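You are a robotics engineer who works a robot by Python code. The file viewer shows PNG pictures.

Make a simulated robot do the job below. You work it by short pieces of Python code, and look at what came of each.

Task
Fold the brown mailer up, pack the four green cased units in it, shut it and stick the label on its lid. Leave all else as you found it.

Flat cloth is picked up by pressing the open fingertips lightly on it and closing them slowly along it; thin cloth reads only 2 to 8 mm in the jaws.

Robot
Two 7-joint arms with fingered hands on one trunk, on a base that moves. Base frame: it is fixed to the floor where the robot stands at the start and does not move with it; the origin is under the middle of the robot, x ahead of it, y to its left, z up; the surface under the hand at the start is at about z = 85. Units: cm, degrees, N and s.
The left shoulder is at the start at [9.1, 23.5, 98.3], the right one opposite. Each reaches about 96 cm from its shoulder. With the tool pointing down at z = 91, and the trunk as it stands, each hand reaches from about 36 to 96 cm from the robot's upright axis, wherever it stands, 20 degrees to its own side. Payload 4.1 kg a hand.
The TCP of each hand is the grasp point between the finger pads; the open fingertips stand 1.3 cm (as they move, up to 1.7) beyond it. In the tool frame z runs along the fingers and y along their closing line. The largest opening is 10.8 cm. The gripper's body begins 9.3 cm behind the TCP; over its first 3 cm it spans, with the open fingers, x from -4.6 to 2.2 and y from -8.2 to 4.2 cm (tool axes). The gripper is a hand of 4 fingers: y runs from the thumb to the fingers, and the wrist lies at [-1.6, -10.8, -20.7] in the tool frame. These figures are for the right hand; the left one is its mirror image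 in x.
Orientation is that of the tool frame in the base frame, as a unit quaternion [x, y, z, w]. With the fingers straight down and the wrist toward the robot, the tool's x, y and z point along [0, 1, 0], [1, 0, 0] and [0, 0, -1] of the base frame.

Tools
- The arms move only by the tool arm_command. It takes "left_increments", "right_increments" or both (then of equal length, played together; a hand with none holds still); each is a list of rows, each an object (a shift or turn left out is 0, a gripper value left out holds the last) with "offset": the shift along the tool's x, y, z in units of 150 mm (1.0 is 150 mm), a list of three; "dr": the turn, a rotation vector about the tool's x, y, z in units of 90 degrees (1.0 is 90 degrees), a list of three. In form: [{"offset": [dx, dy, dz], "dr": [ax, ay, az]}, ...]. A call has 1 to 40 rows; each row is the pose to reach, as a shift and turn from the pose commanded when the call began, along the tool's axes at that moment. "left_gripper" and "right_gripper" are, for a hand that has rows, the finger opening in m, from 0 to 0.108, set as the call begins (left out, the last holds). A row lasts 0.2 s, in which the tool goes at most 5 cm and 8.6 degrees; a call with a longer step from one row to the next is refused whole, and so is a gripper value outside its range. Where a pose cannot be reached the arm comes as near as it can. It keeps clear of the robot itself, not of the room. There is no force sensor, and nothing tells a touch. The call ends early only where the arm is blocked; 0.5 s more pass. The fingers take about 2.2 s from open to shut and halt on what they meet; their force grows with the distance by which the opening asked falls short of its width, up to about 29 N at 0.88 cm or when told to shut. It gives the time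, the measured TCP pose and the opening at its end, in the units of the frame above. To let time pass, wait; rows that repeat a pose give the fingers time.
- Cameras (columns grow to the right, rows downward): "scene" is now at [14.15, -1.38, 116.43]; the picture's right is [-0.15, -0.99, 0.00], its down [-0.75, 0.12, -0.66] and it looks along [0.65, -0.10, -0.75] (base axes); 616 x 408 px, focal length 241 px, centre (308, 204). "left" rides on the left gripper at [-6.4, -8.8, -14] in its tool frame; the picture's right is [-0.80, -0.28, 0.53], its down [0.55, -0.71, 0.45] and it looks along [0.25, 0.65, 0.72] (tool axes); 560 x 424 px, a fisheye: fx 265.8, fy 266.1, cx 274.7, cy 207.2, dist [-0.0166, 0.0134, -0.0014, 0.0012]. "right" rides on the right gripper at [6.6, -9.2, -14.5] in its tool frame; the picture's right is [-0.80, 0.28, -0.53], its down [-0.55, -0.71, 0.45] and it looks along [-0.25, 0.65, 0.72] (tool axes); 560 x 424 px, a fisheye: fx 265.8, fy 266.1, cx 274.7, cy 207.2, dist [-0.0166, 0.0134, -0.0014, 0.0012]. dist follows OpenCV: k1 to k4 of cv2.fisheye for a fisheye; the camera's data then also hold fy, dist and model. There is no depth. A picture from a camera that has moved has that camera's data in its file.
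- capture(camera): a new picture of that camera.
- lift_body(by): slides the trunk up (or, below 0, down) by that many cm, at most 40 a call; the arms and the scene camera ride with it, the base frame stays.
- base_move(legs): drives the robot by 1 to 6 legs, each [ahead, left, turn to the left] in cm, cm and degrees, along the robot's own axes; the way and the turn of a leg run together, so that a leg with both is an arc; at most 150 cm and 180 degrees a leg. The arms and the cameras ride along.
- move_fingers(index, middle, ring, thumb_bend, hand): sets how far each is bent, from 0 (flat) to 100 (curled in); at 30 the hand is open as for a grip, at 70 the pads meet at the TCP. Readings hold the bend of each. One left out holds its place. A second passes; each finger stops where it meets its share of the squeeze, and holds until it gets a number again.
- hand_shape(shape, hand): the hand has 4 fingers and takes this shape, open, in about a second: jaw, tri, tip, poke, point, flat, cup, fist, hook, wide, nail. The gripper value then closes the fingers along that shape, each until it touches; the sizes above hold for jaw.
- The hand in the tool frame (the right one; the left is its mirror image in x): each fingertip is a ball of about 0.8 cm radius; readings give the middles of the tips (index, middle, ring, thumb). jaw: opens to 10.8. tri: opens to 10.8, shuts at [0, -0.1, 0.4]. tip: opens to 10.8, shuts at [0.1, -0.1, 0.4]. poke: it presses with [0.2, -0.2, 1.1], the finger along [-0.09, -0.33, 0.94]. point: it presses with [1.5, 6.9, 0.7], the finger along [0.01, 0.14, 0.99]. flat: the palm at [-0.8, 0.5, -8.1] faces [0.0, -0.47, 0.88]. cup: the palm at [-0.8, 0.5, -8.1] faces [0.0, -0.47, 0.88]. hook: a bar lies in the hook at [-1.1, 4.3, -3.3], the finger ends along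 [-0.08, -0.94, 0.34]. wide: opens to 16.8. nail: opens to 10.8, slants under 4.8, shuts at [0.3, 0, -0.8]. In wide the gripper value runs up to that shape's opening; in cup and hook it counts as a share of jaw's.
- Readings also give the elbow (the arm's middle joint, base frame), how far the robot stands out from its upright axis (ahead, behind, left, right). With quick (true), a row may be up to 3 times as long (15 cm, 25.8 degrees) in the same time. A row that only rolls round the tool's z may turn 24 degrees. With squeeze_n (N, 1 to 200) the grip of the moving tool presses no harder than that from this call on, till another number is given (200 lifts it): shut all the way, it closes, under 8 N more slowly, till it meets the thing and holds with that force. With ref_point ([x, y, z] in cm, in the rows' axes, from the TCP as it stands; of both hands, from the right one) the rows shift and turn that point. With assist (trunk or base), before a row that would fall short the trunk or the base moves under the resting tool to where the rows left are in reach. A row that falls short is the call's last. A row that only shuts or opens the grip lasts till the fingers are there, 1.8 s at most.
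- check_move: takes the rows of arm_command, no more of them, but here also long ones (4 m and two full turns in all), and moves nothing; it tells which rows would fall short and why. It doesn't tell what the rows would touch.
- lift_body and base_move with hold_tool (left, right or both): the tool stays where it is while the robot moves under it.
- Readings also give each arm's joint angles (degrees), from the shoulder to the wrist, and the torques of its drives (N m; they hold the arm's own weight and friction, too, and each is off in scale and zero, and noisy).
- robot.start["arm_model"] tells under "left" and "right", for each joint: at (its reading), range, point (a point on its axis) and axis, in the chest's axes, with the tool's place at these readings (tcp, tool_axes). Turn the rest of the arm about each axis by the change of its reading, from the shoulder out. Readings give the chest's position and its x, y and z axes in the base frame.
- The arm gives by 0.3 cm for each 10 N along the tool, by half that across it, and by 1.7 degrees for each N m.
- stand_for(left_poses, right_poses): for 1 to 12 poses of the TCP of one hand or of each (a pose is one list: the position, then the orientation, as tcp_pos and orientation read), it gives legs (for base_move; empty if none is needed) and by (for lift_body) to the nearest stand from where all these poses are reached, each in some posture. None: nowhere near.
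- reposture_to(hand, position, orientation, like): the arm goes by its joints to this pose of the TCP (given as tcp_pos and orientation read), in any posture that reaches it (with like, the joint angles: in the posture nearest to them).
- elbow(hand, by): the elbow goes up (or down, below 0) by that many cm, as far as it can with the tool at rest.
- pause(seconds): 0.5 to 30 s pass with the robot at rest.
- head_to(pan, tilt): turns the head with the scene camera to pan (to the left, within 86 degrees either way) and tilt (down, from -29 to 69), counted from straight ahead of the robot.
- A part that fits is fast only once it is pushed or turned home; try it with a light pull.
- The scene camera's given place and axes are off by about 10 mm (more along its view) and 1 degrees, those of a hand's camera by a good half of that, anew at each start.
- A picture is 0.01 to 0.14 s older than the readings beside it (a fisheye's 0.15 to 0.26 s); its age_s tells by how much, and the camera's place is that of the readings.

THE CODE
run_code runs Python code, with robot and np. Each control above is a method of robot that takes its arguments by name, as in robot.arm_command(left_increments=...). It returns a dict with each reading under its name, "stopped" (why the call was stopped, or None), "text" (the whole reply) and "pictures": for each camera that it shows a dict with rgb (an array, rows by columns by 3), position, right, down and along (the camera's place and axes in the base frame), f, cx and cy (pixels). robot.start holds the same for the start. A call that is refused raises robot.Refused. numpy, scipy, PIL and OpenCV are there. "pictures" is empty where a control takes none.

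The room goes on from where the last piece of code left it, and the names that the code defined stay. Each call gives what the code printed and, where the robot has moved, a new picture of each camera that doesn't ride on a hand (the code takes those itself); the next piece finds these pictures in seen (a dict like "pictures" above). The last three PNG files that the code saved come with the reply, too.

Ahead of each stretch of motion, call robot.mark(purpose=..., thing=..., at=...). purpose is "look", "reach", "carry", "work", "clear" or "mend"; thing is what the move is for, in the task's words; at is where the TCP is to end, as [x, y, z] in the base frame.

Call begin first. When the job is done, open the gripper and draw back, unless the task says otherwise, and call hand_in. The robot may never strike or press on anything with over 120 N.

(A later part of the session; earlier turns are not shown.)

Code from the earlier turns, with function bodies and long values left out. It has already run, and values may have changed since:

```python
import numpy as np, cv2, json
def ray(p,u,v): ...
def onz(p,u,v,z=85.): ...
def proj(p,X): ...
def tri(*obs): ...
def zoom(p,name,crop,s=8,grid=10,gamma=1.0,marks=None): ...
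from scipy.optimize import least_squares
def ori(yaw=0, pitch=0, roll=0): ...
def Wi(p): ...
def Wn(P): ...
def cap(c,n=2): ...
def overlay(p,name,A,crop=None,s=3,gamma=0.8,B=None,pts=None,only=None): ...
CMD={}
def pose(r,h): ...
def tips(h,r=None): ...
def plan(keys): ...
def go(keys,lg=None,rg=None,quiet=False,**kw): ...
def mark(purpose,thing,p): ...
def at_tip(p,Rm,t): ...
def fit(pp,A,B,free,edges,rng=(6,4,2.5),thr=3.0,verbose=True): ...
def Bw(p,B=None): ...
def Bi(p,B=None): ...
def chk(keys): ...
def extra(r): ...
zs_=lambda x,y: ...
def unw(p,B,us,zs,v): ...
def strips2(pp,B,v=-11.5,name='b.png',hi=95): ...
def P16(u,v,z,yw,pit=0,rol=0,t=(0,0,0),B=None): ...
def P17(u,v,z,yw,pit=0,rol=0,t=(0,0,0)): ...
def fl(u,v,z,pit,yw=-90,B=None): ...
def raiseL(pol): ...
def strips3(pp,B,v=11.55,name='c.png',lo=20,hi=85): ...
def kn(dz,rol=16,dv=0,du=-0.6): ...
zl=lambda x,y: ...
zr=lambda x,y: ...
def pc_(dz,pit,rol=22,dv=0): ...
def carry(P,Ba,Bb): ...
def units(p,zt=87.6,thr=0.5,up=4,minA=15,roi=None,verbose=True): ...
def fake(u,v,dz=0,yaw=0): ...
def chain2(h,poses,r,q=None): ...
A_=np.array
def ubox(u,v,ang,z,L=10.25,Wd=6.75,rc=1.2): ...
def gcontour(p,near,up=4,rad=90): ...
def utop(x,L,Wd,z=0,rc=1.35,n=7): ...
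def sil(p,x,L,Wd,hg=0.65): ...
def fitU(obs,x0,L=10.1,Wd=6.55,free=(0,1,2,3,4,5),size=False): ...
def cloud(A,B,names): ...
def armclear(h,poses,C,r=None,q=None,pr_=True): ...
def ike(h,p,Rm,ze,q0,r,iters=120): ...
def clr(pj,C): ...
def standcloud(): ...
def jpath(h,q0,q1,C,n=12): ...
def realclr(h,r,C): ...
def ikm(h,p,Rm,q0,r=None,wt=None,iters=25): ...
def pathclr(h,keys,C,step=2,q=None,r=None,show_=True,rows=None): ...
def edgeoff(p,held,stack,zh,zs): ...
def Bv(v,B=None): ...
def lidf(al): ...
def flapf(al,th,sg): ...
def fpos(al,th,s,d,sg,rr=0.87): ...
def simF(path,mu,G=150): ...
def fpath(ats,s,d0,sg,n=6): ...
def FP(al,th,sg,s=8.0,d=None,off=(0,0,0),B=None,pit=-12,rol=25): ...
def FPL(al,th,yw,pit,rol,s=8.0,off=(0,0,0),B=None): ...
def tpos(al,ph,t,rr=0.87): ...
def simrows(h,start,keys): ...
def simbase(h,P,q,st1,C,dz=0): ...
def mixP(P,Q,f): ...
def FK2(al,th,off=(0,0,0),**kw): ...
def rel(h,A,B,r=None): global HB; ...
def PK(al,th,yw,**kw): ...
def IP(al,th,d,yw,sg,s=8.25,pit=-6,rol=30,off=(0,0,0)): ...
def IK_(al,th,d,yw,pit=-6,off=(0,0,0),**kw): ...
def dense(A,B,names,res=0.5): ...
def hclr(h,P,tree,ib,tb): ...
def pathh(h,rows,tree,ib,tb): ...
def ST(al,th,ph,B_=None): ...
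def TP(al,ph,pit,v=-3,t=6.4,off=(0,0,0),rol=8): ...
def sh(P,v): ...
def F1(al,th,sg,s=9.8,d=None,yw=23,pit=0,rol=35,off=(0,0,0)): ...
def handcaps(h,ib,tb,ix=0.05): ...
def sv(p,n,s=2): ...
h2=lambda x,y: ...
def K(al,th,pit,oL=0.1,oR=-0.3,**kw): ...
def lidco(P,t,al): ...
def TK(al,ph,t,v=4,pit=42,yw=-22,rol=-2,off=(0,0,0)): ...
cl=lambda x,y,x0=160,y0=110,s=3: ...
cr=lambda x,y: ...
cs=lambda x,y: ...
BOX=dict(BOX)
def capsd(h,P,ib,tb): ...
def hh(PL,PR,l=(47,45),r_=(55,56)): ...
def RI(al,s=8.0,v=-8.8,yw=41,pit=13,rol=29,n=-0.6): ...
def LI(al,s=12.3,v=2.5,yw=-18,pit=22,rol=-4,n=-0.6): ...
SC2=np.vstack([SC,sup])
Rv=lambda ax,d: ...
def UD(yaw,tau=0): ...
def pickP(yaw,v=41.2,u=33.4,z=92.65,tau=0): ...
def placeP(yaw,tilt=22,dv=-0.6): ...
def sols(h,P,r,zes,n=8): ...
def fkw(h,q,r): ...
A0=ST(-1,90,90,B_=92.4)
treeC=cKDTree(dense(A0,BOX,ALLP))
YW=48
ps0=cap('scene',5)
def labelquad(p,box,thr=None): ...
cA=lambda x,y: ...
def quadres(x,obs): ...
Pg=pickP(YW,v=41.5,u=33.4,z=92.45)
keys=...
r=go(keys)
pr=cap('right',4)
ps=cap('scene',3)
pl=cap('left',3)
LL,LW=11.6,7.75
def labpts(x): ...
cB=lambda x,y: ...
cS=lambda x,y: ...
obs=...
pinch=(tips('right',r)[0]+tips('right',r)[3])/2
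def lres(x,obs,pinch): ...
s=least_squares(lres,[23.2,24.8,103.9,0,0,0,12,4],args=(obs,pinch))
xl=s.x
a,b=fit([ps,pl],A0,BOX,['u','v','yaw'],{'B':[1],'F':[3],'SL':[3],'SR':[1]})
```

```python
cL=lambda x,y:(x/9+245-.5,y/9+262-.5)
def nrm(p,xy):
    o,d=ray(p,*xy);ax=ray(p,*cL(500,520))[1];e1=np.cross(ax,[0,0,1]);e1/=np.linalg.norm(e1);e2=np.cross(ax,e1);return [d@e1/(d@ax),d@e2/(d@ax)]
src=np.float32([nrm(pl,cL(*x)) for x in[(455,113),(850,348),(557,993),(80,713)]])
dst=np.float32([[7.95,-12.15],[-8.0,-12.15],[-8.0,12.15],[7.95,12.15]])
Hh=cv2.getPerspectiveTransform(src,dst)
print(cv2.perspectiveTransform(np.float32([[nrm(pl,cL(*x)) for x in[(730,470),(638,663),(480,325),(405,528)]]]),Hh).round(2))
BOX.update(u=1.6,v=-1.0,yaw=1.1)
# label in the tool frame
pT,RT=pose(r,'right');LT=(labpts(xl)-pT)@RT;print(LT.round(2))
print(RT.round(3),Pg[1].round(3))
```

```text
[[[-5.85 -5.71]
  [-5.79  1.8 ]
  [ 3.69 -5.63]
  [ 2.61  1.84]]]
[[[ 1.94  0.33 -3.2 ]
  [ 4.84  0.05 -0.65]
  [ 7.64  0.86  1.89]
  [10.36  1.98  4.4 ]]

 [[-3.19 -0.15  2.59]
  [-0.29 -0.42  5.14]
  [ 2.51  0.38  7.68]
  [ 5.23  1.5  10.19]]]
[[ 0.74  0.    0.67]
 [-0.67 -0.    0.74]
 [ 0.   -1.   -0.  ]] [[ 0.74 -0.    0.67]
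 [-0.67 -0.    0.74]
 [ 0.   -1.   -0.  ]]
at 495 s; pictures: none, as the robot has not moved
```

```python
tP=A_([0.08,-0.13,0.35])
def LP(T,du,h,dv=0,ro=-3.3,dy=0.7):   # pinch du before the far edge's target, h above the lid
    Rm=Rv('z',BOX['yaw'])@Rv('y',T)@Rv('x',ro)@Rv('z',dy)@UD(YW)
    return at_tip(Bw([5.8-du,-1.95+dv,8.3+h],BOX),Rm,tP)
def LF(u,h,yw=-88,rol=4,v=-1.95,pit=0): return P16(u,v,8.85+h,yw,pit,rol,t=A_([0.1,0,0.37]),B=BOX)
R0=CMD['right'];L0=CMD['left']
hovR=LP(20,9.15,7.2);hovL=LF(4.4,7,v=3)
midR=mixP(R0,hovR,0.55);midR=(midR[0]+[0,0,2.5],midR[1])
keys=[{'L':(A_([-11,36,104.]),ori(-60,27,0)),'R':mixP(R0,midR,0.55),'s':3.5},{'L':(A_([-6,19,105.]),ori(-70,14,2)),'R':midR,'s':3.5},{'L':(hovL[0]+[-2,6,2],ori(-82,4,3)),'R':mixP(midR,hovR,0.8),'s':3.5},{'L':hovL,'R':hovR,'s':2.2}]
rw=plan(keys);print(len(rw['left']),chk(keys))
print(pathclr('left',keys,SC2,step=2));print(pathclr('right',keys,SC2,step=4))
print([round(hh(a_,b_,(56,56),(70,70)),1) for a_,b_ in zip(rw['left'],rw['right'])][-8:])
k2=[{'R':LP(20,9.15,5.2),'L':LF(4.4,4)},{'R':LP(22,9.6,3.9),'L':LF(4.2,0)}];print(chk(keys+k2),hh(k2[-1]['L'],k2[-1]['R'],(56,56),(62,62)),hclr('right',k2[-1]['R'],treeC,62,62))
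```

```text
20 OK
[-11.  48. 102.] [  28.   87.  -84.  131. -112.  -20.  161.] e0.0 elb [-26.  92. 133.] fore,elb,wr,cam,hand [22.2 26.8 18.3 25.7  9.4]
[-11.  42. 103.] [ 26.  77. -87. 138. -66. -20. 107.] e0.0 elb [-25.  90. 127.] fore,elb,wr,cam,hand [22.9 24.  18.9 26.3  9.6]
[-11.  36. 104.] [  42.   65. -105.  143.  -42.  -40.   86.] e1.4 elb [-16.  86. 124.] fore,elb,wr,cam,hand [21.3 18.1 18.6 26.9 10.3]
[ -9.  30. 104.] [  56.   53. -110.  143.  -27.  -50.   83.] e1.1 elb [ -7.  79. 125.] fore,elb,wr,cam,hand [15.7 12.5 17.2 25.5 11.9]
[ -8.  25. 105.] [  66.   42. -109.  141.  -13.  -54.   82.] e0.0 elb [ -1.  71. 126.] fore,elb,wr,cam,hand [12.6  9.4 16.2 24.2 12.1]
[ -6.  19. 105.] [  75.   33. -107.  135.    1.  -52.   82.] e0.0 elb [  3.  64. 130.] fore,elb,wr,cam,hand [12.1  8.9 15.6 23.9 14.5]
[ -2.  15. 105.] [  83.   28. -106.  124.   13.  -42.   78.] e0.0 elb [  4.  59. 134.] fore,elb,wr,cam,hand [13.2 10.2 14.3 21.9 15.3]
[  2.  10. 104.] [  91.   22. -108.  112.   25.  -30.   72.] e0.0 elb [  5.  54. 138.] fore,elb,wr,cam,hand [13.1 12.8 15.1 21.4 17.7]
[  4.   7. 103.] [  98.   14. -112.  102.   35.  -21.   68.] e0.0 elb [  4.  48. 141.] fore,elb,wr,cam,hand [14.9 15.  17.2 22.6 21.1]
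[  5.   4. 102.] [ 102.    8. -116.   94.   42.  -14.   65.] e0.0 elb [  3.  43. 142.] fore,elb,wr,cam,hand [16.9 16.2 19.7 24.5 24.4]
[  6.   2. 102.] [ 105.    4. -119.   90.   46.  -10.   64.] e0.0 elb [  2.  40. 143.] fore,elb,wr,cam,hand [18.2 17.2 21.1 25.5 26. ]
(array([12. ,  8.8, 14.3, 21.4,  9.4]), array([ 105.13,    3.91, -119.03,   89.9 ,   46.45,  -10.22,   63.64]))
[ 23.  23. 104.] [  87.   50. -128.   98.  -59.  -18.  -21.] e0.0 elb [ -1. -12. 140.] fore,elb,wr,cam,hand [24.  41.4 19.8 27.4 17.2]
[ 16.  16. 104.] [  86.   63. -128.  107.  -68.  -13.  -18.] e0.0 elb [ -6. -19. 142.] fore,elb,wr,cam,hand [31.5 49.  26.8 32.9 19.7]
[ 12.  11. 105.] [  73.   76. -111.  112.  -81.    1.  -13.] e0.0 elb [-13. -25. 139.] fore,elb,wr,cam,hand [36.8 55.3 31.9 37.3 22.8]
[  6.   5. 104.] [ 46.  88. -87. 117. -62.  11. -43.] e0.0 elb [-24. -30. 137.] fore,elb,wr,cam,hand [43.9 62.8 39.  43.7 28.5]
[ -0.  -1. 102.] [ 22.  96. -72. 119. -42.  16. -70.] e0.0 elb [-31. -31. 138.] fore,elb,wr,cam,hand [51.3 68.8 46.4 50.6 35.4]
[ -2.  -3. 101.] [ 16.  98. -69. 119. -36.  17. -78.] e0.0 elb [-32. -31. 139.] fore,elb,wr,cam,hand [53.4 70.2 48.5 52.6 37.5]
(array([24. , 41.4, 19.8, 27.4, 17.2]), array([ 15.5 ,  98.  , -68.57, 118.66, -36.5 ,  17.31, -77.65]))
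[np.float64(6.7), np.float64(5.7), np.float64(4.5), np.float64(5.1), np.float64(4.9), np.float64(4.9), np.float64(5.2), np.float64(5.7)]
OK 4.505971694611983 {'itip': np.float64(1.5), 'ishaft': np.float64(0.4), 'ttip': np.float64(4.9), 'tshaft': np.float64(6.5), 'curl': np.float64(3.2), 'palm': np.float64(2.9), 'wrist': np.float64(10.2), 'cam': np.float64(13.1)}
at 495 s; pictures: scene
```

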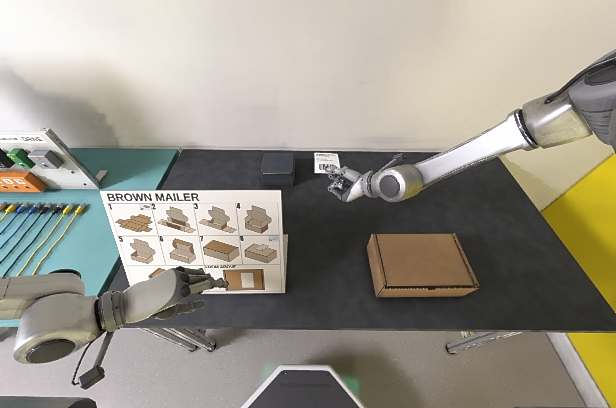

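```python
LTd=np.vstack([np.linspace(LT[0,j]+(LT[0,j+1]-LT[0,j])*f,LT[1,j]+(LT[1,j+1]-LT[1,j])*f,8) for j in range(3) for f in(0,.33,.66,1)])
def hl(PL,PR):
    X=PR[0]+LTd@PR[1].T;return min(np.linalg.norm(Y[:,None]-X[None],axis=2).min()-rad for Y,rad in capsd('left',PL,56,56))
hovL=LF(4.6,6.5,v=6.5,yw=-85)
keys=[{'L':(A_([-10,37,100.5]),ori(-60,32,0)),'R':mixP(R0,midR,0.6),'s':3.5},{'L':(A_([-7,23,101.5]),ori(-66,22,1)),'R':mixP(midR,hovR,0.2),'s':3.5},{'L':(A_([-0.5,13,103]),ori(-76,10,3)),'R':mixP(midR,hovR,0.88),'s':3.2},{'L':hovL,'R':hovR,'s':2.5}]
rw=plan(keys);c=chk(keys);print(len(rw['left']),c)
cc=pathclr('left',keys,SC2,step=3);print(cc)
d1=[round(hh(a_,b_,(56,56),(70,70)),1) for a_,b_ in zip(rw['left'],rw['right'])];d2=[round(hl(a_,b_),1) for a_,b_ in zip(rw['left'],rw['right'])];print(min(d1),min(d2))
print(min((P[0]+LTd@P[1].T)[:,2].min() for P in rw['right']))
if c=='OK' and min(d1)>4 and min(d2)>3 and cc[0].min()>6:
    mark('carry','label',LP(22,9.6,3.9)[0])
    r=go(keys,lg=3.7)
    print(realclr('left',r,SC2))
    pr=cap('right',4);ps=cap('scene',4);pl=cap('left',4)
    X=(pose(r,'right')[0]+LT.reshape(-1,3)@pose(r,'right')[1].T)
    tg=Bw([[u,v,8.3] for u in(-5.8,5.8) for v in(-5.8,1.9)],BOX)
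    overlay(pr,'r.png',A0,(60,60,380,380),3,B=BOX,only=['lid'],pts=np.vstack([X,tg]));overlay(ps,'s.png',A0,(350,190,500,315),7,B=BOX,only=['lid'],pts=np.vstack([X,tg]));overlay(pl,'l.png',A0,(180,120,520,424),3,B=BOX,only=['lid'],pts=np.vstack([X,tg]))
```

```text
17 OK
[-11.  47. 101.] [  28.   85.  -84.  130. -113.  -21.  160.] e0.0 elb [-26.  92. 132.] fore,elb,wr,cam,hand [21.5 26.  17.7 25.   8.8]
[-10.  37. 100.] [ 29.  66. -91. 134. -58. -27.  97.] e0.0 elb [-21.  87. 121.] fore,elb,wr,cam,hand [20.5 19.2 16.6 24.   7.8]
[ -8.  29. 101.] [  48.   50. -104.  136.  -32.  -44.   82.] e0.0 elb [ -9.  79. 120.] fore,elb,wr,cam,hand [14.8 11.6 15.  22.7  9.4]
[ -5.  20. 102.] [  64.   37. -105.  131.  -10.  -49.   79.] e0.0 elb [ -1.  68. 123.] fore,elb,wr,cam,hand [10.1  6.9 13.  21.2 12. ]
[ -0.  13. 103.] [  82.   26. -106.  119.   14.  -39.   75.] e0.0 elb [  4.  58. 132.] fore,elb,wr,cam,hand [11.5  8.8 13.6 20.9 15.3]
[  4.   7. 102.] [  95.   15. -112.  102.   34.  -24.   67.] e0.0 elb [  4.  49. 139.] fore,elb,wr,cam,hand [13.2 13.2 16.1 21.9 20.3]
[  6.   6. 101.] [ 100.   10. -116.   96.   42.  -17.   64.] e0.0 elb [  3.  45. 141.] fore,elb,wr,cam,hand [15.2 15.1 17.9 22.8 22.4]
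(array([ 9.6,  6.4, 12.5, 20.6,  7.8]), array([ 100.25,    9.84, -115.74,   95.89,   41.99,  -17.16,   63.5 ]))
6.9 3.2
95.72008674177697
t 499.9 stopped None
left tip p [  5.93   5.46 101.37] err [-0.02 -0.11  0.11] ang 0.3 gap 3.84 bend [56.0, 93.0, 95.0, 56.0]
   tips [[6.22, 2.82, 101.0], [6.41, 5.94, 106.55], [8.1, 6.48, 107.49], [5.8, 8.17, 101.11]] 
   q [98.7, 10.8, -114.5, 97.0, 40.9, -18.9, 62.8] tq [21.24, 7.55, 8.7, -1.72, -0.64, 0.34, 0.02] elbow [  4.  45. 141.]
right tip p [ -2.15  -3.39 101.04] err [-0.13 -0.15  0.  ] ang 0.3 gap 0.0 bend [70.0, 100.0, 100.0, 69.0]
   tips [[-1.93, -3.19, 100.54], [-6.41, -7.64, 103.16], [-8.14, -7.03, 103.94], [-1.75, -3.15, 101.56]] 
   q [13.5, 97.6, -66.8, 119.0, -37.9, 16.6, -76.8] tq [7.75, 17.02, 6.92, 1.16, 0.38, 0.01, -0.11] elbow [-33. -32. 139.]
[15.4 15.1 18.2]
at 500 s; pictures: scene, r.png, s.png, l.png
```

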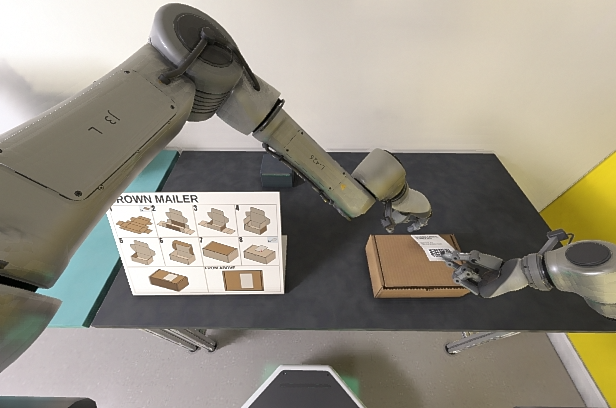

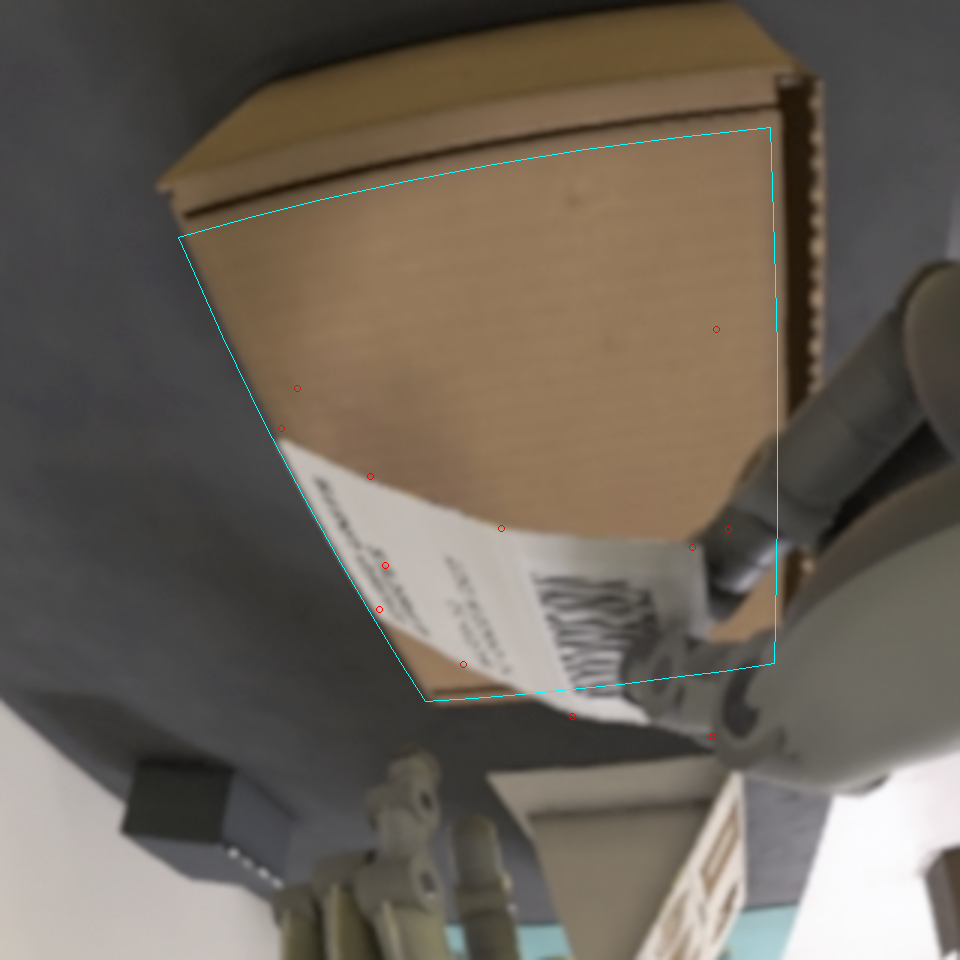

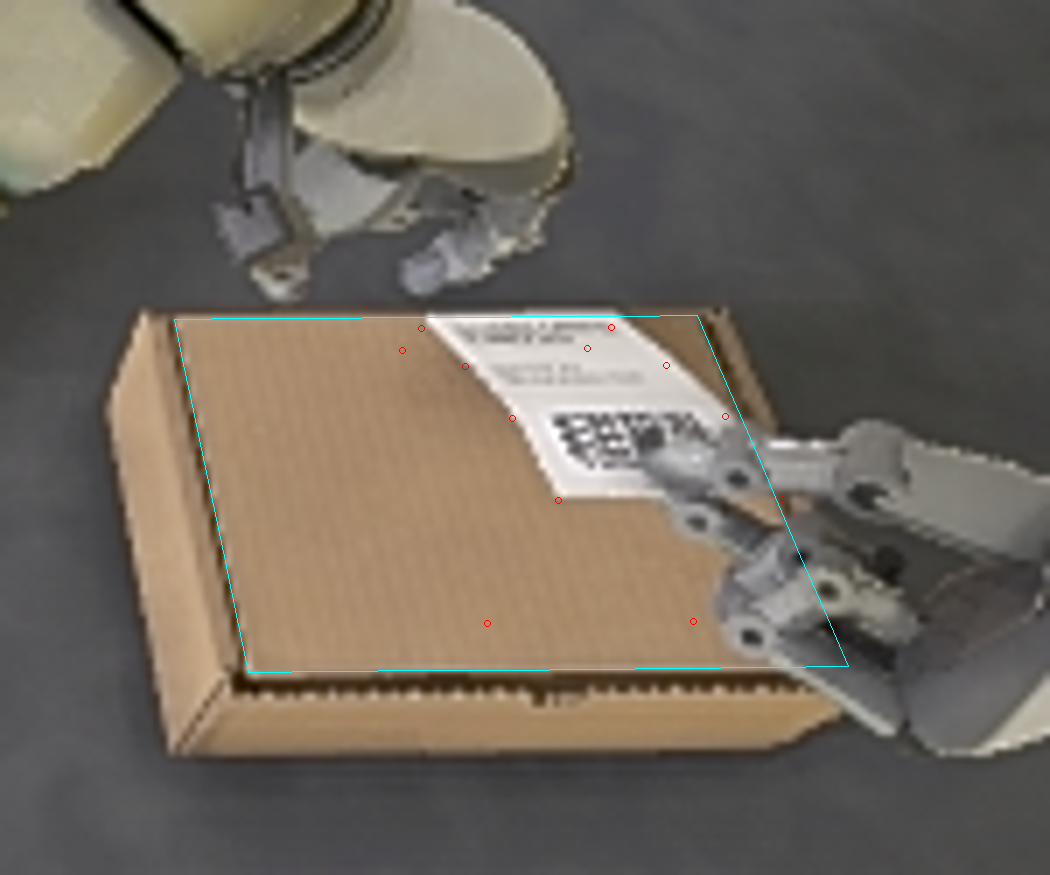

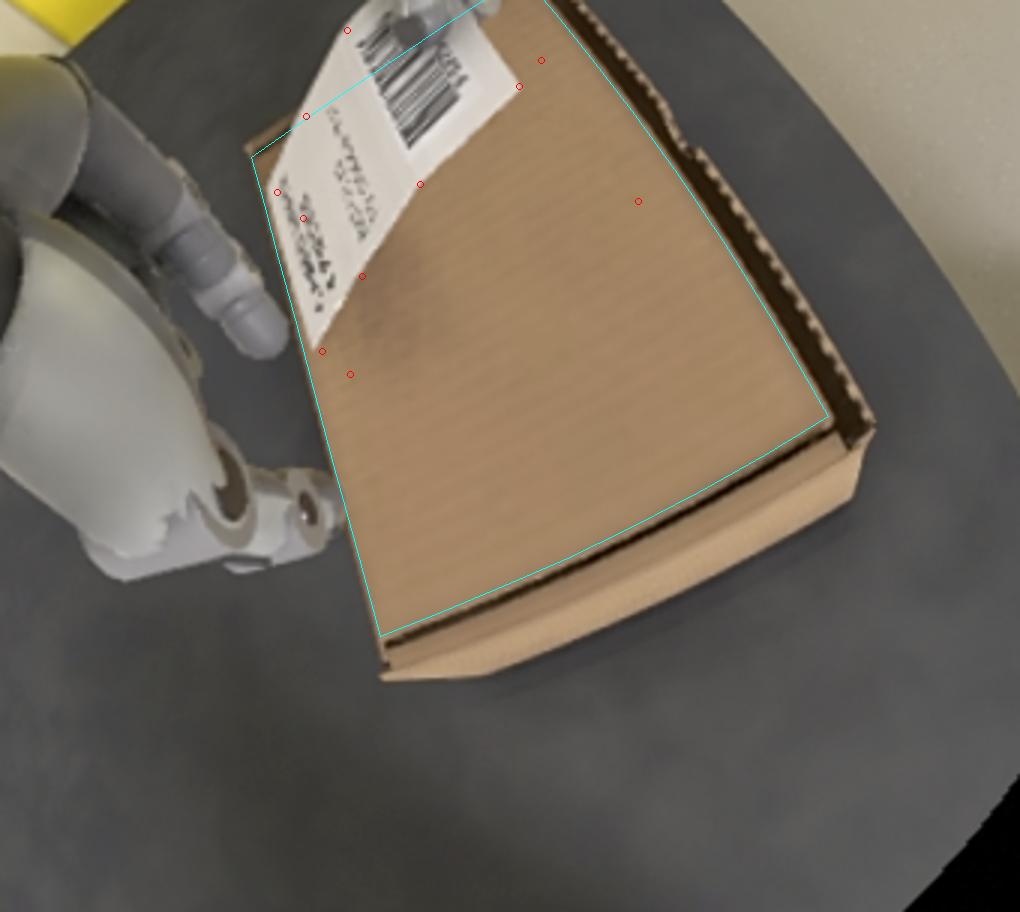

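```python
cR_=lambda x,y:(x/3+60-.5,y/3+60-.5);cS=lambda x,y:(x/7+350-.5,y/7+190-.5);cL=lambda x,y:(x/3+180-.5,y/3+120-.5)
def T3(nm,*o):
    X,res=tri(*o);print(nm,Bi(Wi(X),BOX).round(2),res);return Bi(Wi(X),BOX)
T3('far right',(pr,)+cR_(278,437),(pl,)+cL(269,187),(ps,)+cS(618,315))
T3('far left',(pr,)+cR_(379,615),(pl,)+cL(314,352),(ps,)+cS(424,315))
T3('near left',(pl,)+cL(521,86),(ps,)+cS(557,497))
T3('box back right',(pr,)+cR_(157,188),(pl,)+cL(244,149),(ps,)+cS(722,308))
T3('box back left',(pr,)+cR_(428,708),(pl,)+cL(380,678),(ps,)+cS(143,310))
T3('lid front left',(pl,)+cL(838,420),(ps,)+cS(243,670))
print(Bi(onz_:=Wi(onz(pr,*cR_(779,108),93.7)),BOX).round(2))
print(Bi(pose(r,'right')[0]+LT.reshape(-1,3)@pose(r,'right')[1].T,BOX).round(2))
```

```text
far right [ 5.74 -6.01 10.69] [0.17, 0.03, 0.19]
far left [ 5.81  1.79 10.58] [0.23, 0.04, 0.24]
near left [-4.48  1.92 15.9 ] [0.05, 0.05]
box back right [  7.87 -12.38   7.86] [0.15, 0.05, 0.13]
box back left [ 7.9  12.25  7.96] [0.16, 0.05, 0.13]
lid front left [-7.56 11.39  8.56] [0.01, 0.01]
[ -7.63 -11.56   8.15]
[[-4.46 -6.02 15.59]
 [-0.73 -6.   14.54]
 [ 2.55 -5.98 12.5 ]
 [ 5.65 -5.96 10.19]
 [-4.47  1.73 15.65]
 [-0.74  1.75 14.61]
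 [ 2.54  1.77 12.57]
 [ 5.64  1.79 10.26]]
at 500 s; pictures: none, as the robot has not moved
```

```python
keys=[{'R':LP(20,9.15,4.9,dv=.15),'L':LF(4.6,5.2,v=2.5,yw=-86),'s':1.4},{'R':LP(22,9.6,3.9,dv=.15),'L':LF(4.4,2.2,v=-1.85),'s':1.4}]
print(chk(keys),hh(keys[-1]['L'],keys[-1]['R'],(56,56),(70,70)))
mark('carry','label',keys[-1]['R'][0])
r=go(keys)
pr=cap('right',4);ps=cap('scene',4);pl=cap('left',4)
overlay(pr,'r.png',None,(60,60,380,380),3,B=BOX,only=['lid'],pts=tg);overlay(ps,'s.png',None,(350,190,500,315),7,B=BOX,only=['lid'],pts=tg);overlay(pl,'l.png',None,(180,120,520,424),3,B=BOX,only=['lid'],pts=tg)
```

```text
OK 5.415977270716473
t 502.8 stopped None
left tip p [ 5.89 -2.69 97.3 ] err [-0.02  0.09  0.34] ang 0.3 gap 3.84 bend [56.0, 93.0, 95.0, 56.0]
   tips [[6.04, -5.33, 96.93], [6.38, -2.23, 102.48], [8.1, -1.79, 103.43], [5.91, 0.03, 97.04]] 
   q [99.7, -4.1, -117.4, 79.4, 56.7, -11.9, 52.0] tq [20.57, 8.04, 7.69, -3.37, -0.44, 0.55, 0.05] elbow [  0.  36. 137.]
right tip p [-2.5  -2.9  97.62] err [-0.03  0.2  -0.13] ang 0.3 gap 0.0 bend [70.0, 100.0, 100.0, 69.0]
   tips [[-2.19, -2.74, 97.15], [-6.69, -7.15, 99.89], [-8.38, -6.53, 100.73], [-1.9, -2.71, 98.27]] 
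   q [15.4, 94.4, -70.0, 116.3, -41.3, 17.0, -73.9] tq [7.57, 17.01, 7.03, 1.25, 0.5, 0.04, -0.21] elbow [-32. -31. 136.]
at 503 s; pictures: scene, r.png, s.png, l.png
```

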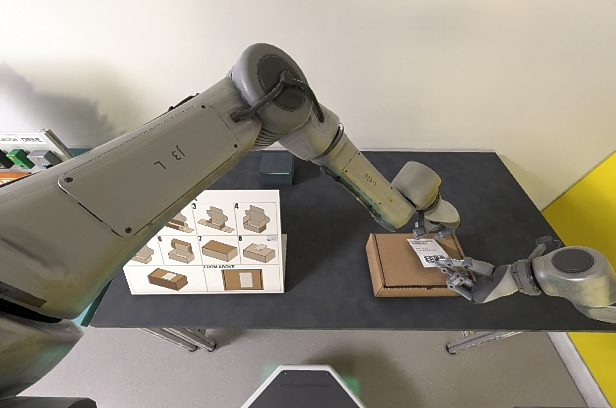

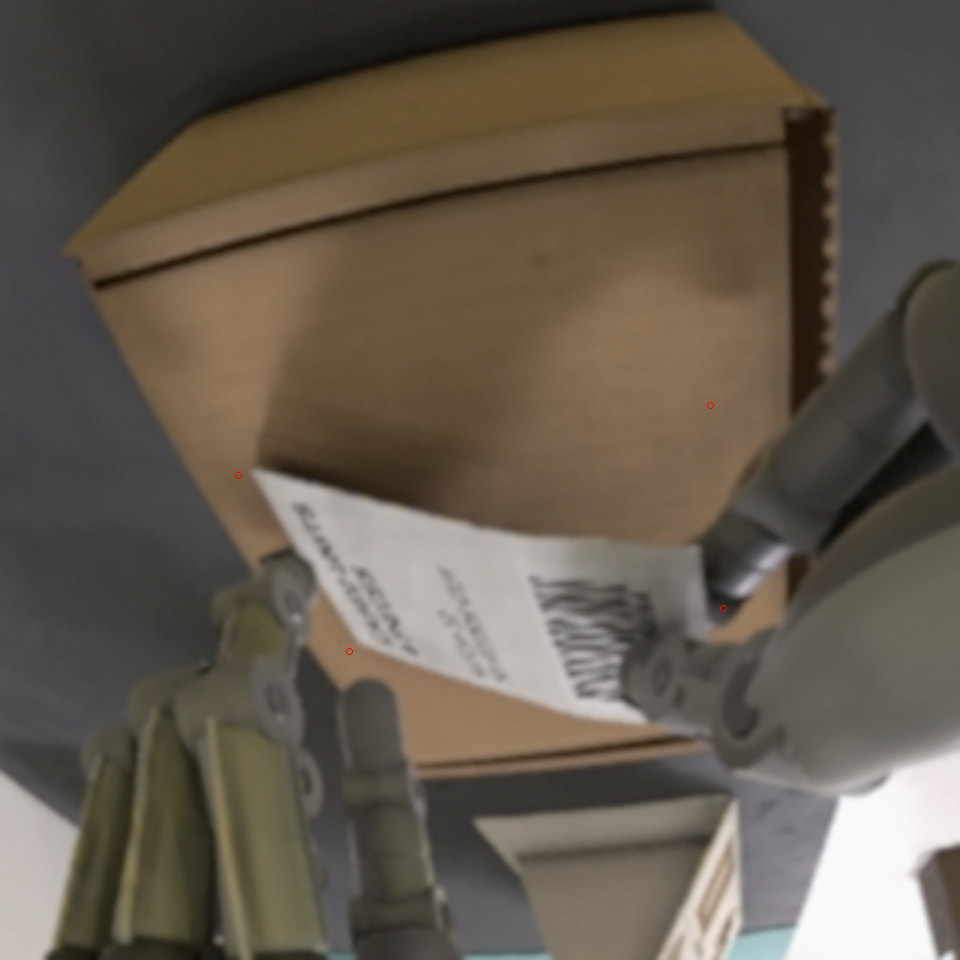

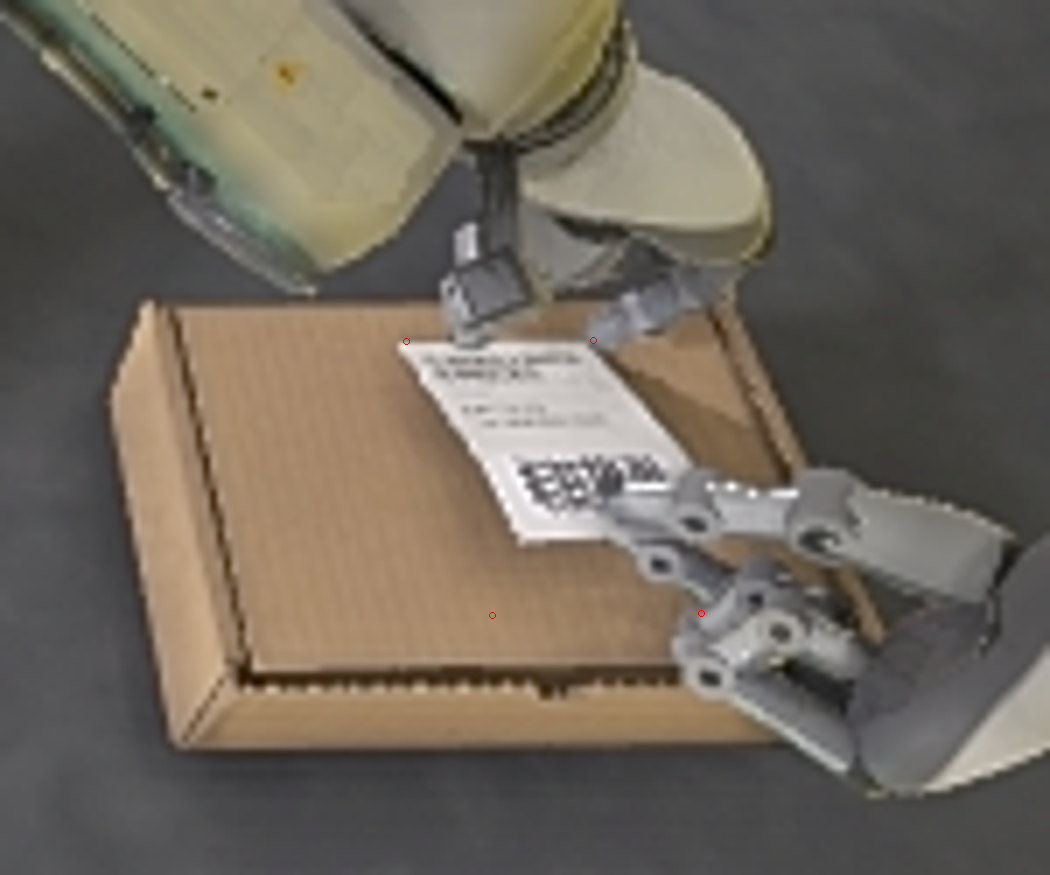

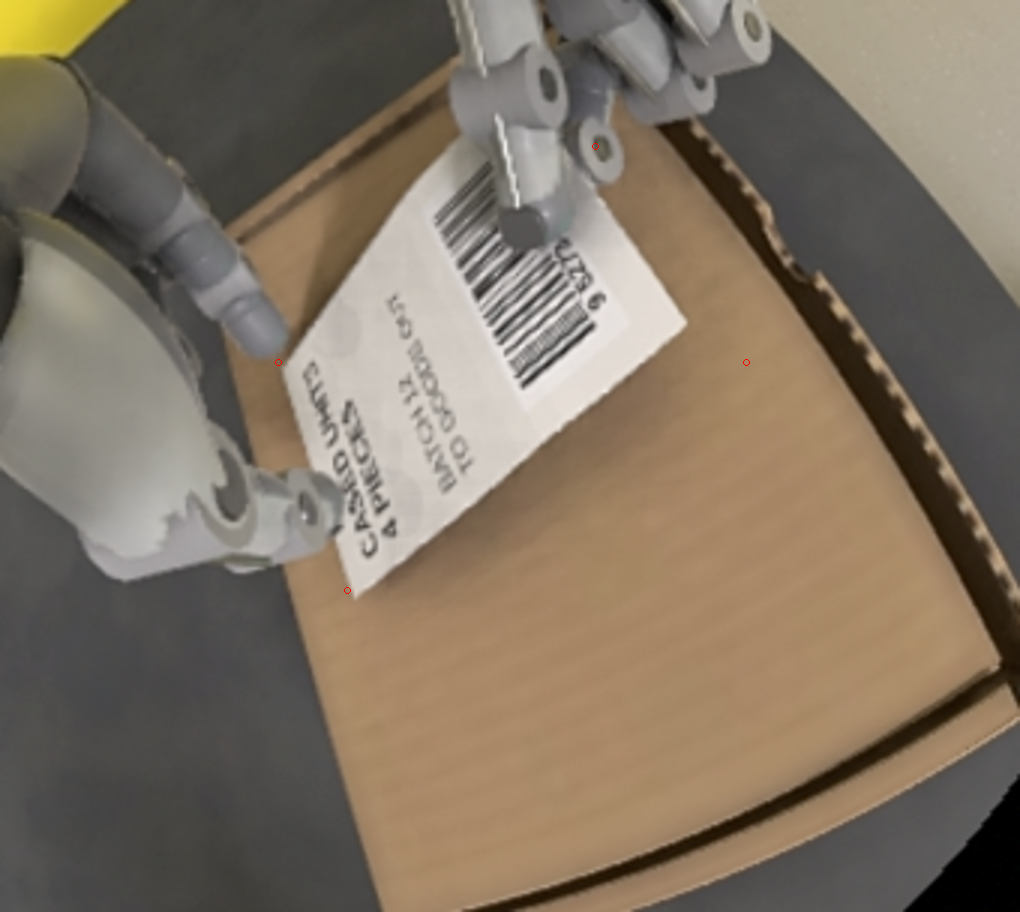

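```python
keys=[{'R':LP(24,9.5,3.85,dv=.15),'L':LF(4.2,0.6,v=-1.85),'s':.8},{'R':LP(25,9.45,3.8,dv=.15),'L':LF(4.1,-0.4,v=-1.85),'s':.4}]
print(chk(keys))
mark('work','label',keys[-1]['L'][0])
r=go(keys)
print(Bi(tips('left',r)[[0,3]],BOX).round(2),r['left_fingertips'])
pr=cap('right',4);ps=cap('scene',4);pl=cap('left',4)
overlay(pr,'r.png',None,(60,60,380,380),3,B=BOX,only=['lid'],pts=tg);overlay(pl,'l.png',None,(180,120,520,424),3,B=BOX,only=['lid'],pts=tg)
```

```text
OK
t 504.5 stopped None
left tip p [ 5.63 -2.93 94.97] err [ 0.02 -0.16  0.61] ang 0.5 gap 3.77 bend [56.0, 93.0, 95.0, 56.0]
   tips [[5.78, -5.58, 94.61], [6.15, -2.47, 100.14], [7.86, -2.01, 101.09], [5.65, -0.22, 94.7]] 
   q [92.0, -4.0, -111.6, 77.5, 59.4, -18.3, 40.8] tq [18.66, 5.81, 5.36, -1.94, -0.34, -0.1, -0.02] elbow [  1.  38. 133.]
right tip p [-2.27 -3.05 97.62] err [ 0.06  0.04 -0.05] ang 0.4 gap 0.0 bend [70.0, 100.0, 100.0, 69.0]
   tips [[-1.99, -2.9, 97.13], [-6.3, -7.32, 100.13], [-7.94, -6.71, 101.07], [-1.63, -2.86, 98.24]] 
   q [20.4, 94.2, -73.2, 114.6, -44.3, 21.0, -67.7] tq [7.72, 16.98, 6.72, 1.79, 0.43, 0.45, -0.32] elbow [-31. -31. 137.]
[[ 4.1  -4.66  9.06]
 [ 4.06  0.7   9.15]] [[-0.02, 2.65, 0.38], [0.88, -0.4, -5.13], [2.68, -0.75, -5.96], [0.15, -2.71, 0.26]]
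at 504 s; pictures: scene, r.png, l.png
```

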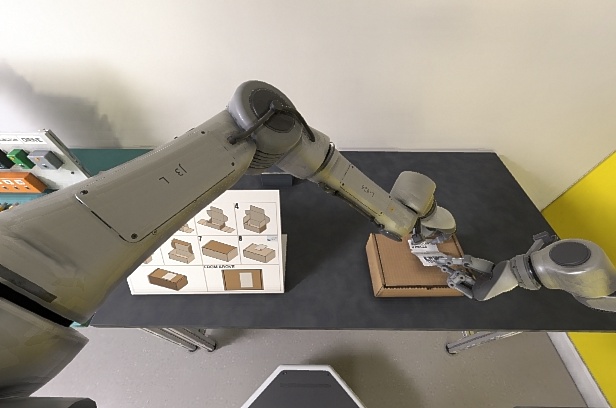

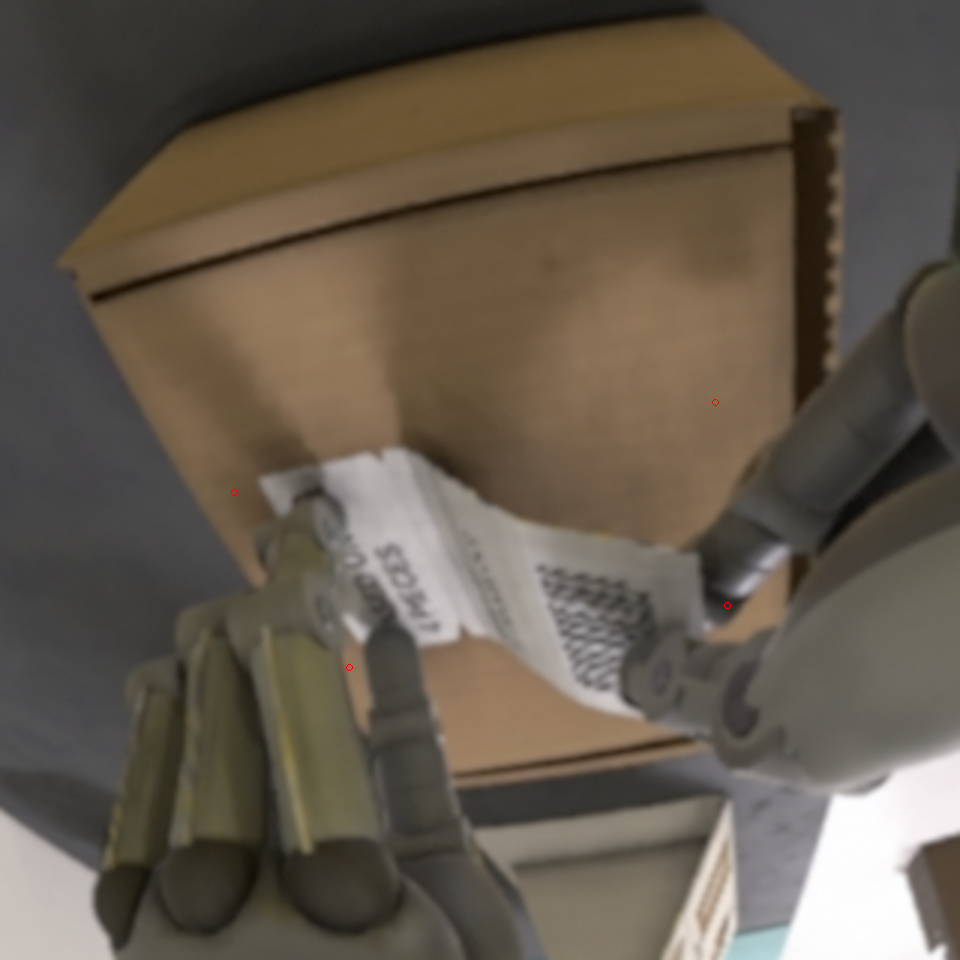

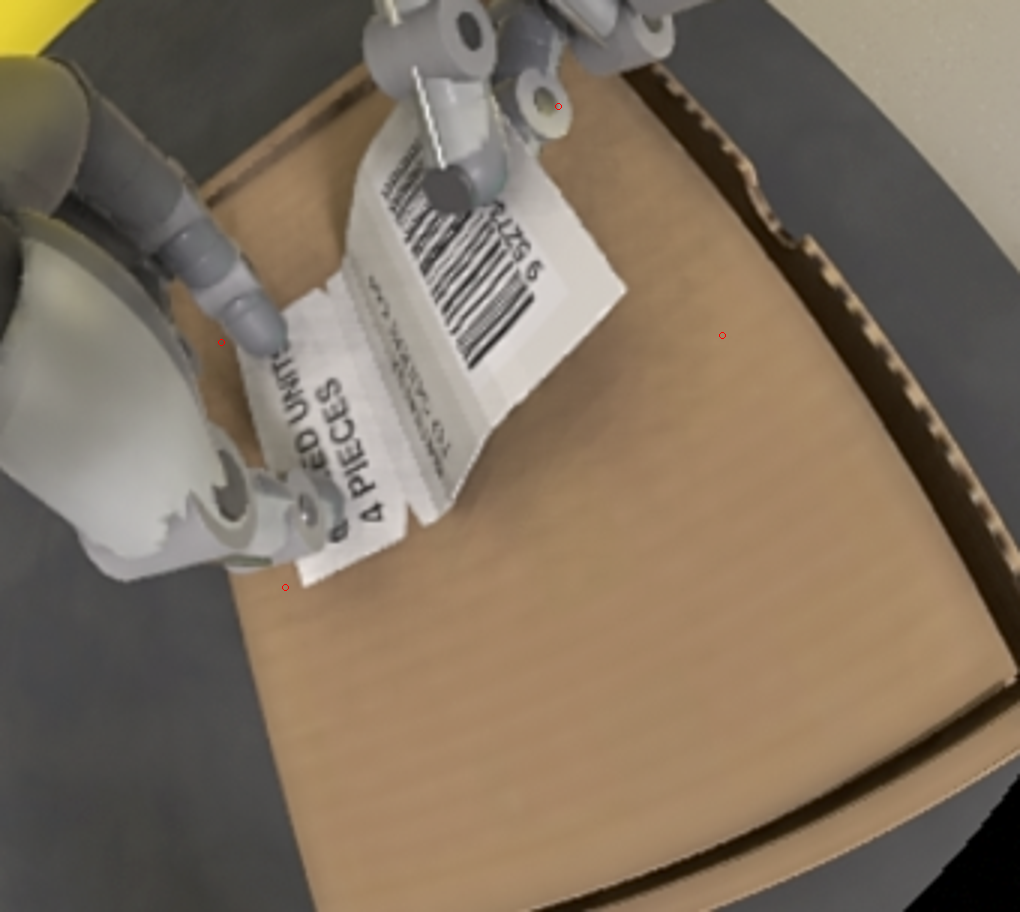

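```python
R0=CMD['right']
keys=[{'R':sh(R0,[0,0,0.15]),'n':3},{'R':sh(R0,[-2.5,-1.0,0.4]),'s':.9},{'R':sh(R0,[-7,-4,1.5]),'s':2},{'R':sh(R0,[-9,-10,4]),'s':3}]
rw=plan(keys);print(chk(keys),{k:float(v[0]) for k,v in pathh('right',rw['right'],treeC,60,60).items()},pathclr('right',keys,SC2,show_=False)[1].round())
mark('clear','label',keys[-1]['R'][0])
r=go(keys,rg=2.4)
pr=cap('right',4);ps=cap('scene',4);pl=cap('left',4)
overlay(pr,'r.png',None,(60,100,380,420),3,B=BOX,only=['lid'],pts=tg);overlay(pl,'l.png',None,(180,120,520,424),3,B=BOX,only=['lid'],pts=tg)
```

```text
OK {'itip': 1.3, 'ishaft': 0.5, 'ttip': 5.0, 'tshaft': 6.6, 'curl': 3.4, 'palm': 3.1, 'wrist': 10.4, 'cam': 13.0} [ -11.  114.  -60.  121.    5.   25. -124.]
t 509.6 stopped None
right tip p [-11.09 -13.41 101.32] err [ 0.04 -0.15 -0.35] ang 0.3 gap 2.54 bend [61.0, 93.0, 95.0, 60.0]
   tips [[-11.67, -13.21, 99.41], [-14.36, -16.71, 103.53], [-16.05, -16.18, 104.76], [-10.11, -12.95, 103.07]] 
   q [-12.8, 113.6, -58.4, 121.2, 4.9, 25.7, -124.5] tq [4.74, 18.12, 4.49, -0.95, 0.12, 0.62, -0.14] elbow [-35. -29. 148.]
at 510 s; pictures: scene, r.png, l.png
```

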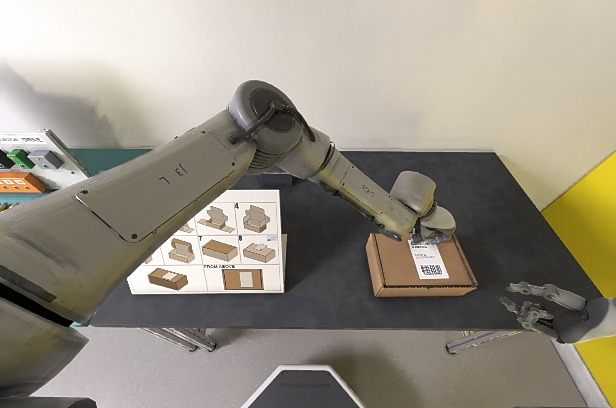

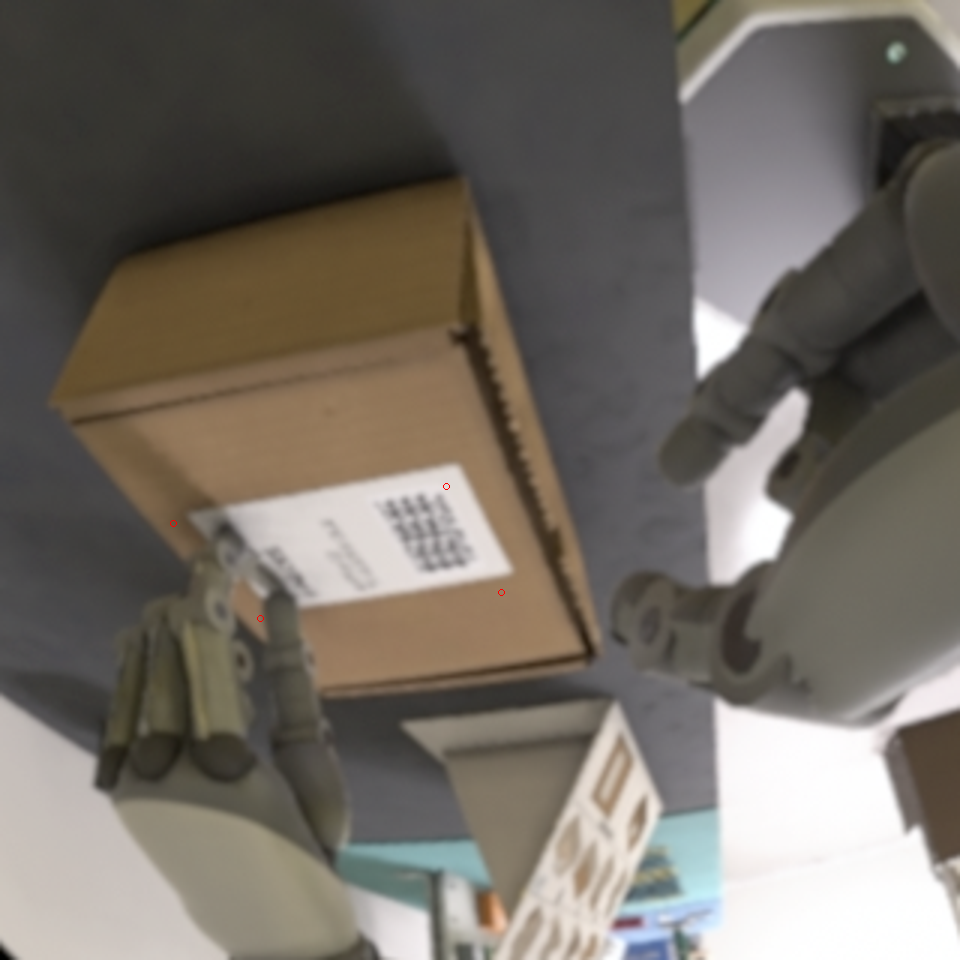

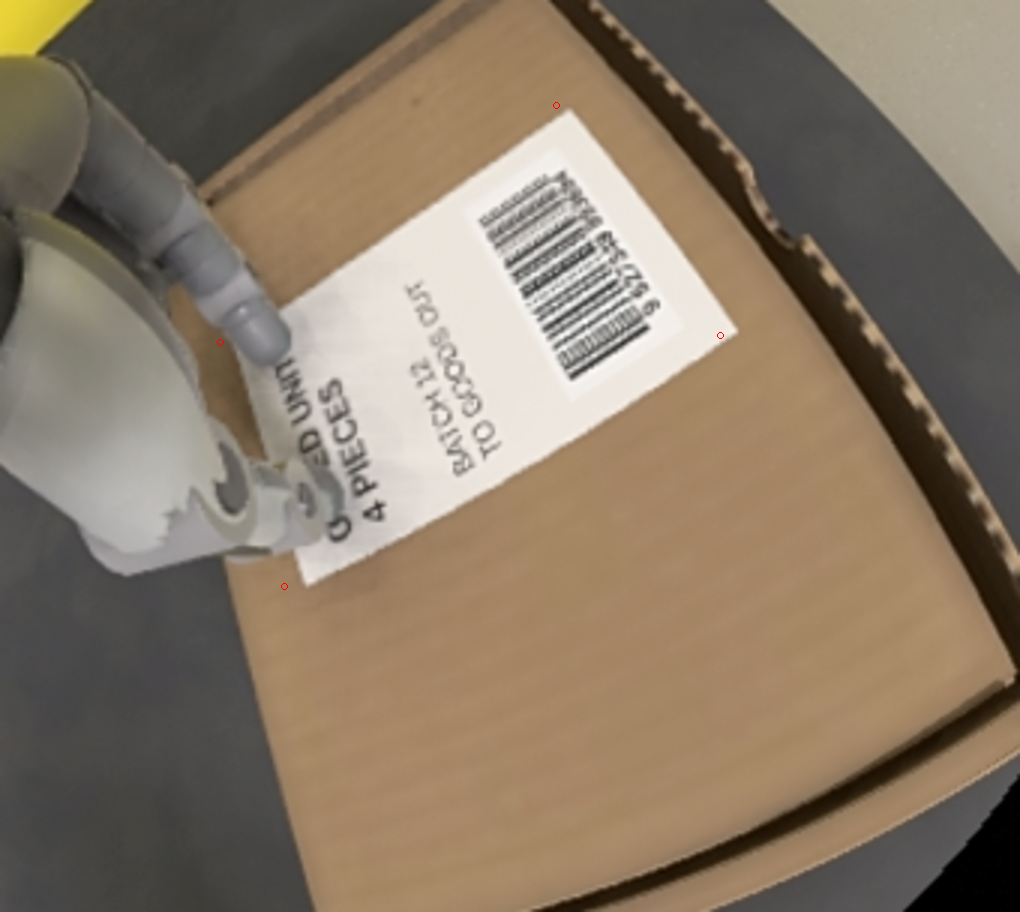

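```python
keys=[{'L':LF(3.8,0.9,v=-1.85),'s':1.3},{'L':LF(0.0,1.0,v=-1.85),'s':2},{'L':LF(-0.4,0.2,v=-1.85),'s':.9},{'L':LF(-0.4,-0.45,v=-1.85),'s':.35},{'L':LF(-0.4,-0.45,v=-1.85),'n':2}]
print(chk(keys),pathclr('left',keys,SC2,show_=False)[0],hh(keys[-1]['L'],CMD['right'],(56,56),(60,60)))
mark('work','label',keys[-1]['L'][0])
r=go(keys)
print(Bi(tips('left',r)[[0,3]],BOX).round(2),r['left_fingertips'])
pr=cap('right',4);pl=cap('left',4)
overlay(pr,'r.png',None,(60,100,380,420),3,B=BOX,only=['lid'],pts=tg);overlay(pl,'l.png',None,(180,120,520,424),3,B=BOX,only=['lid'],pts=tg)
```

```text
OK [12.5  9.3 24.  29.  30.9] 10.103126411062258
t 511.7 stopped None
left tip p [ 0.94 -2.83 94.73] err [-0.17  0.04  0.42] ang 0.5 gap 3.88 bend [56.0, 93.0, 95.0, 55.0]
   tips [[1.08, -5.47, 94.37], [1.5, -2.36, 99.93], [3.18, -1.92, 100.85], [1.01, -0.07, 94.43]] 
   q [79.9, -2.1, -99.1, 84.2, 49.7, -34.7, 35.8] tq [16.7, 3.46, 7.41, 1.13, -0.42, 0.04, 0.1] elbow [  1.  41. 126.]
[[-0.6  -4.46  8.82]
 [-0.57  0.94  8.88]] [[-0.02, 2.65, 0.38], [0.93, -0.4, -5.15], [2.68, -0.75, -5.96], [0.19, -2.75, 0.29]]
at 512 s; pictures: scene, r.png, l.png
```

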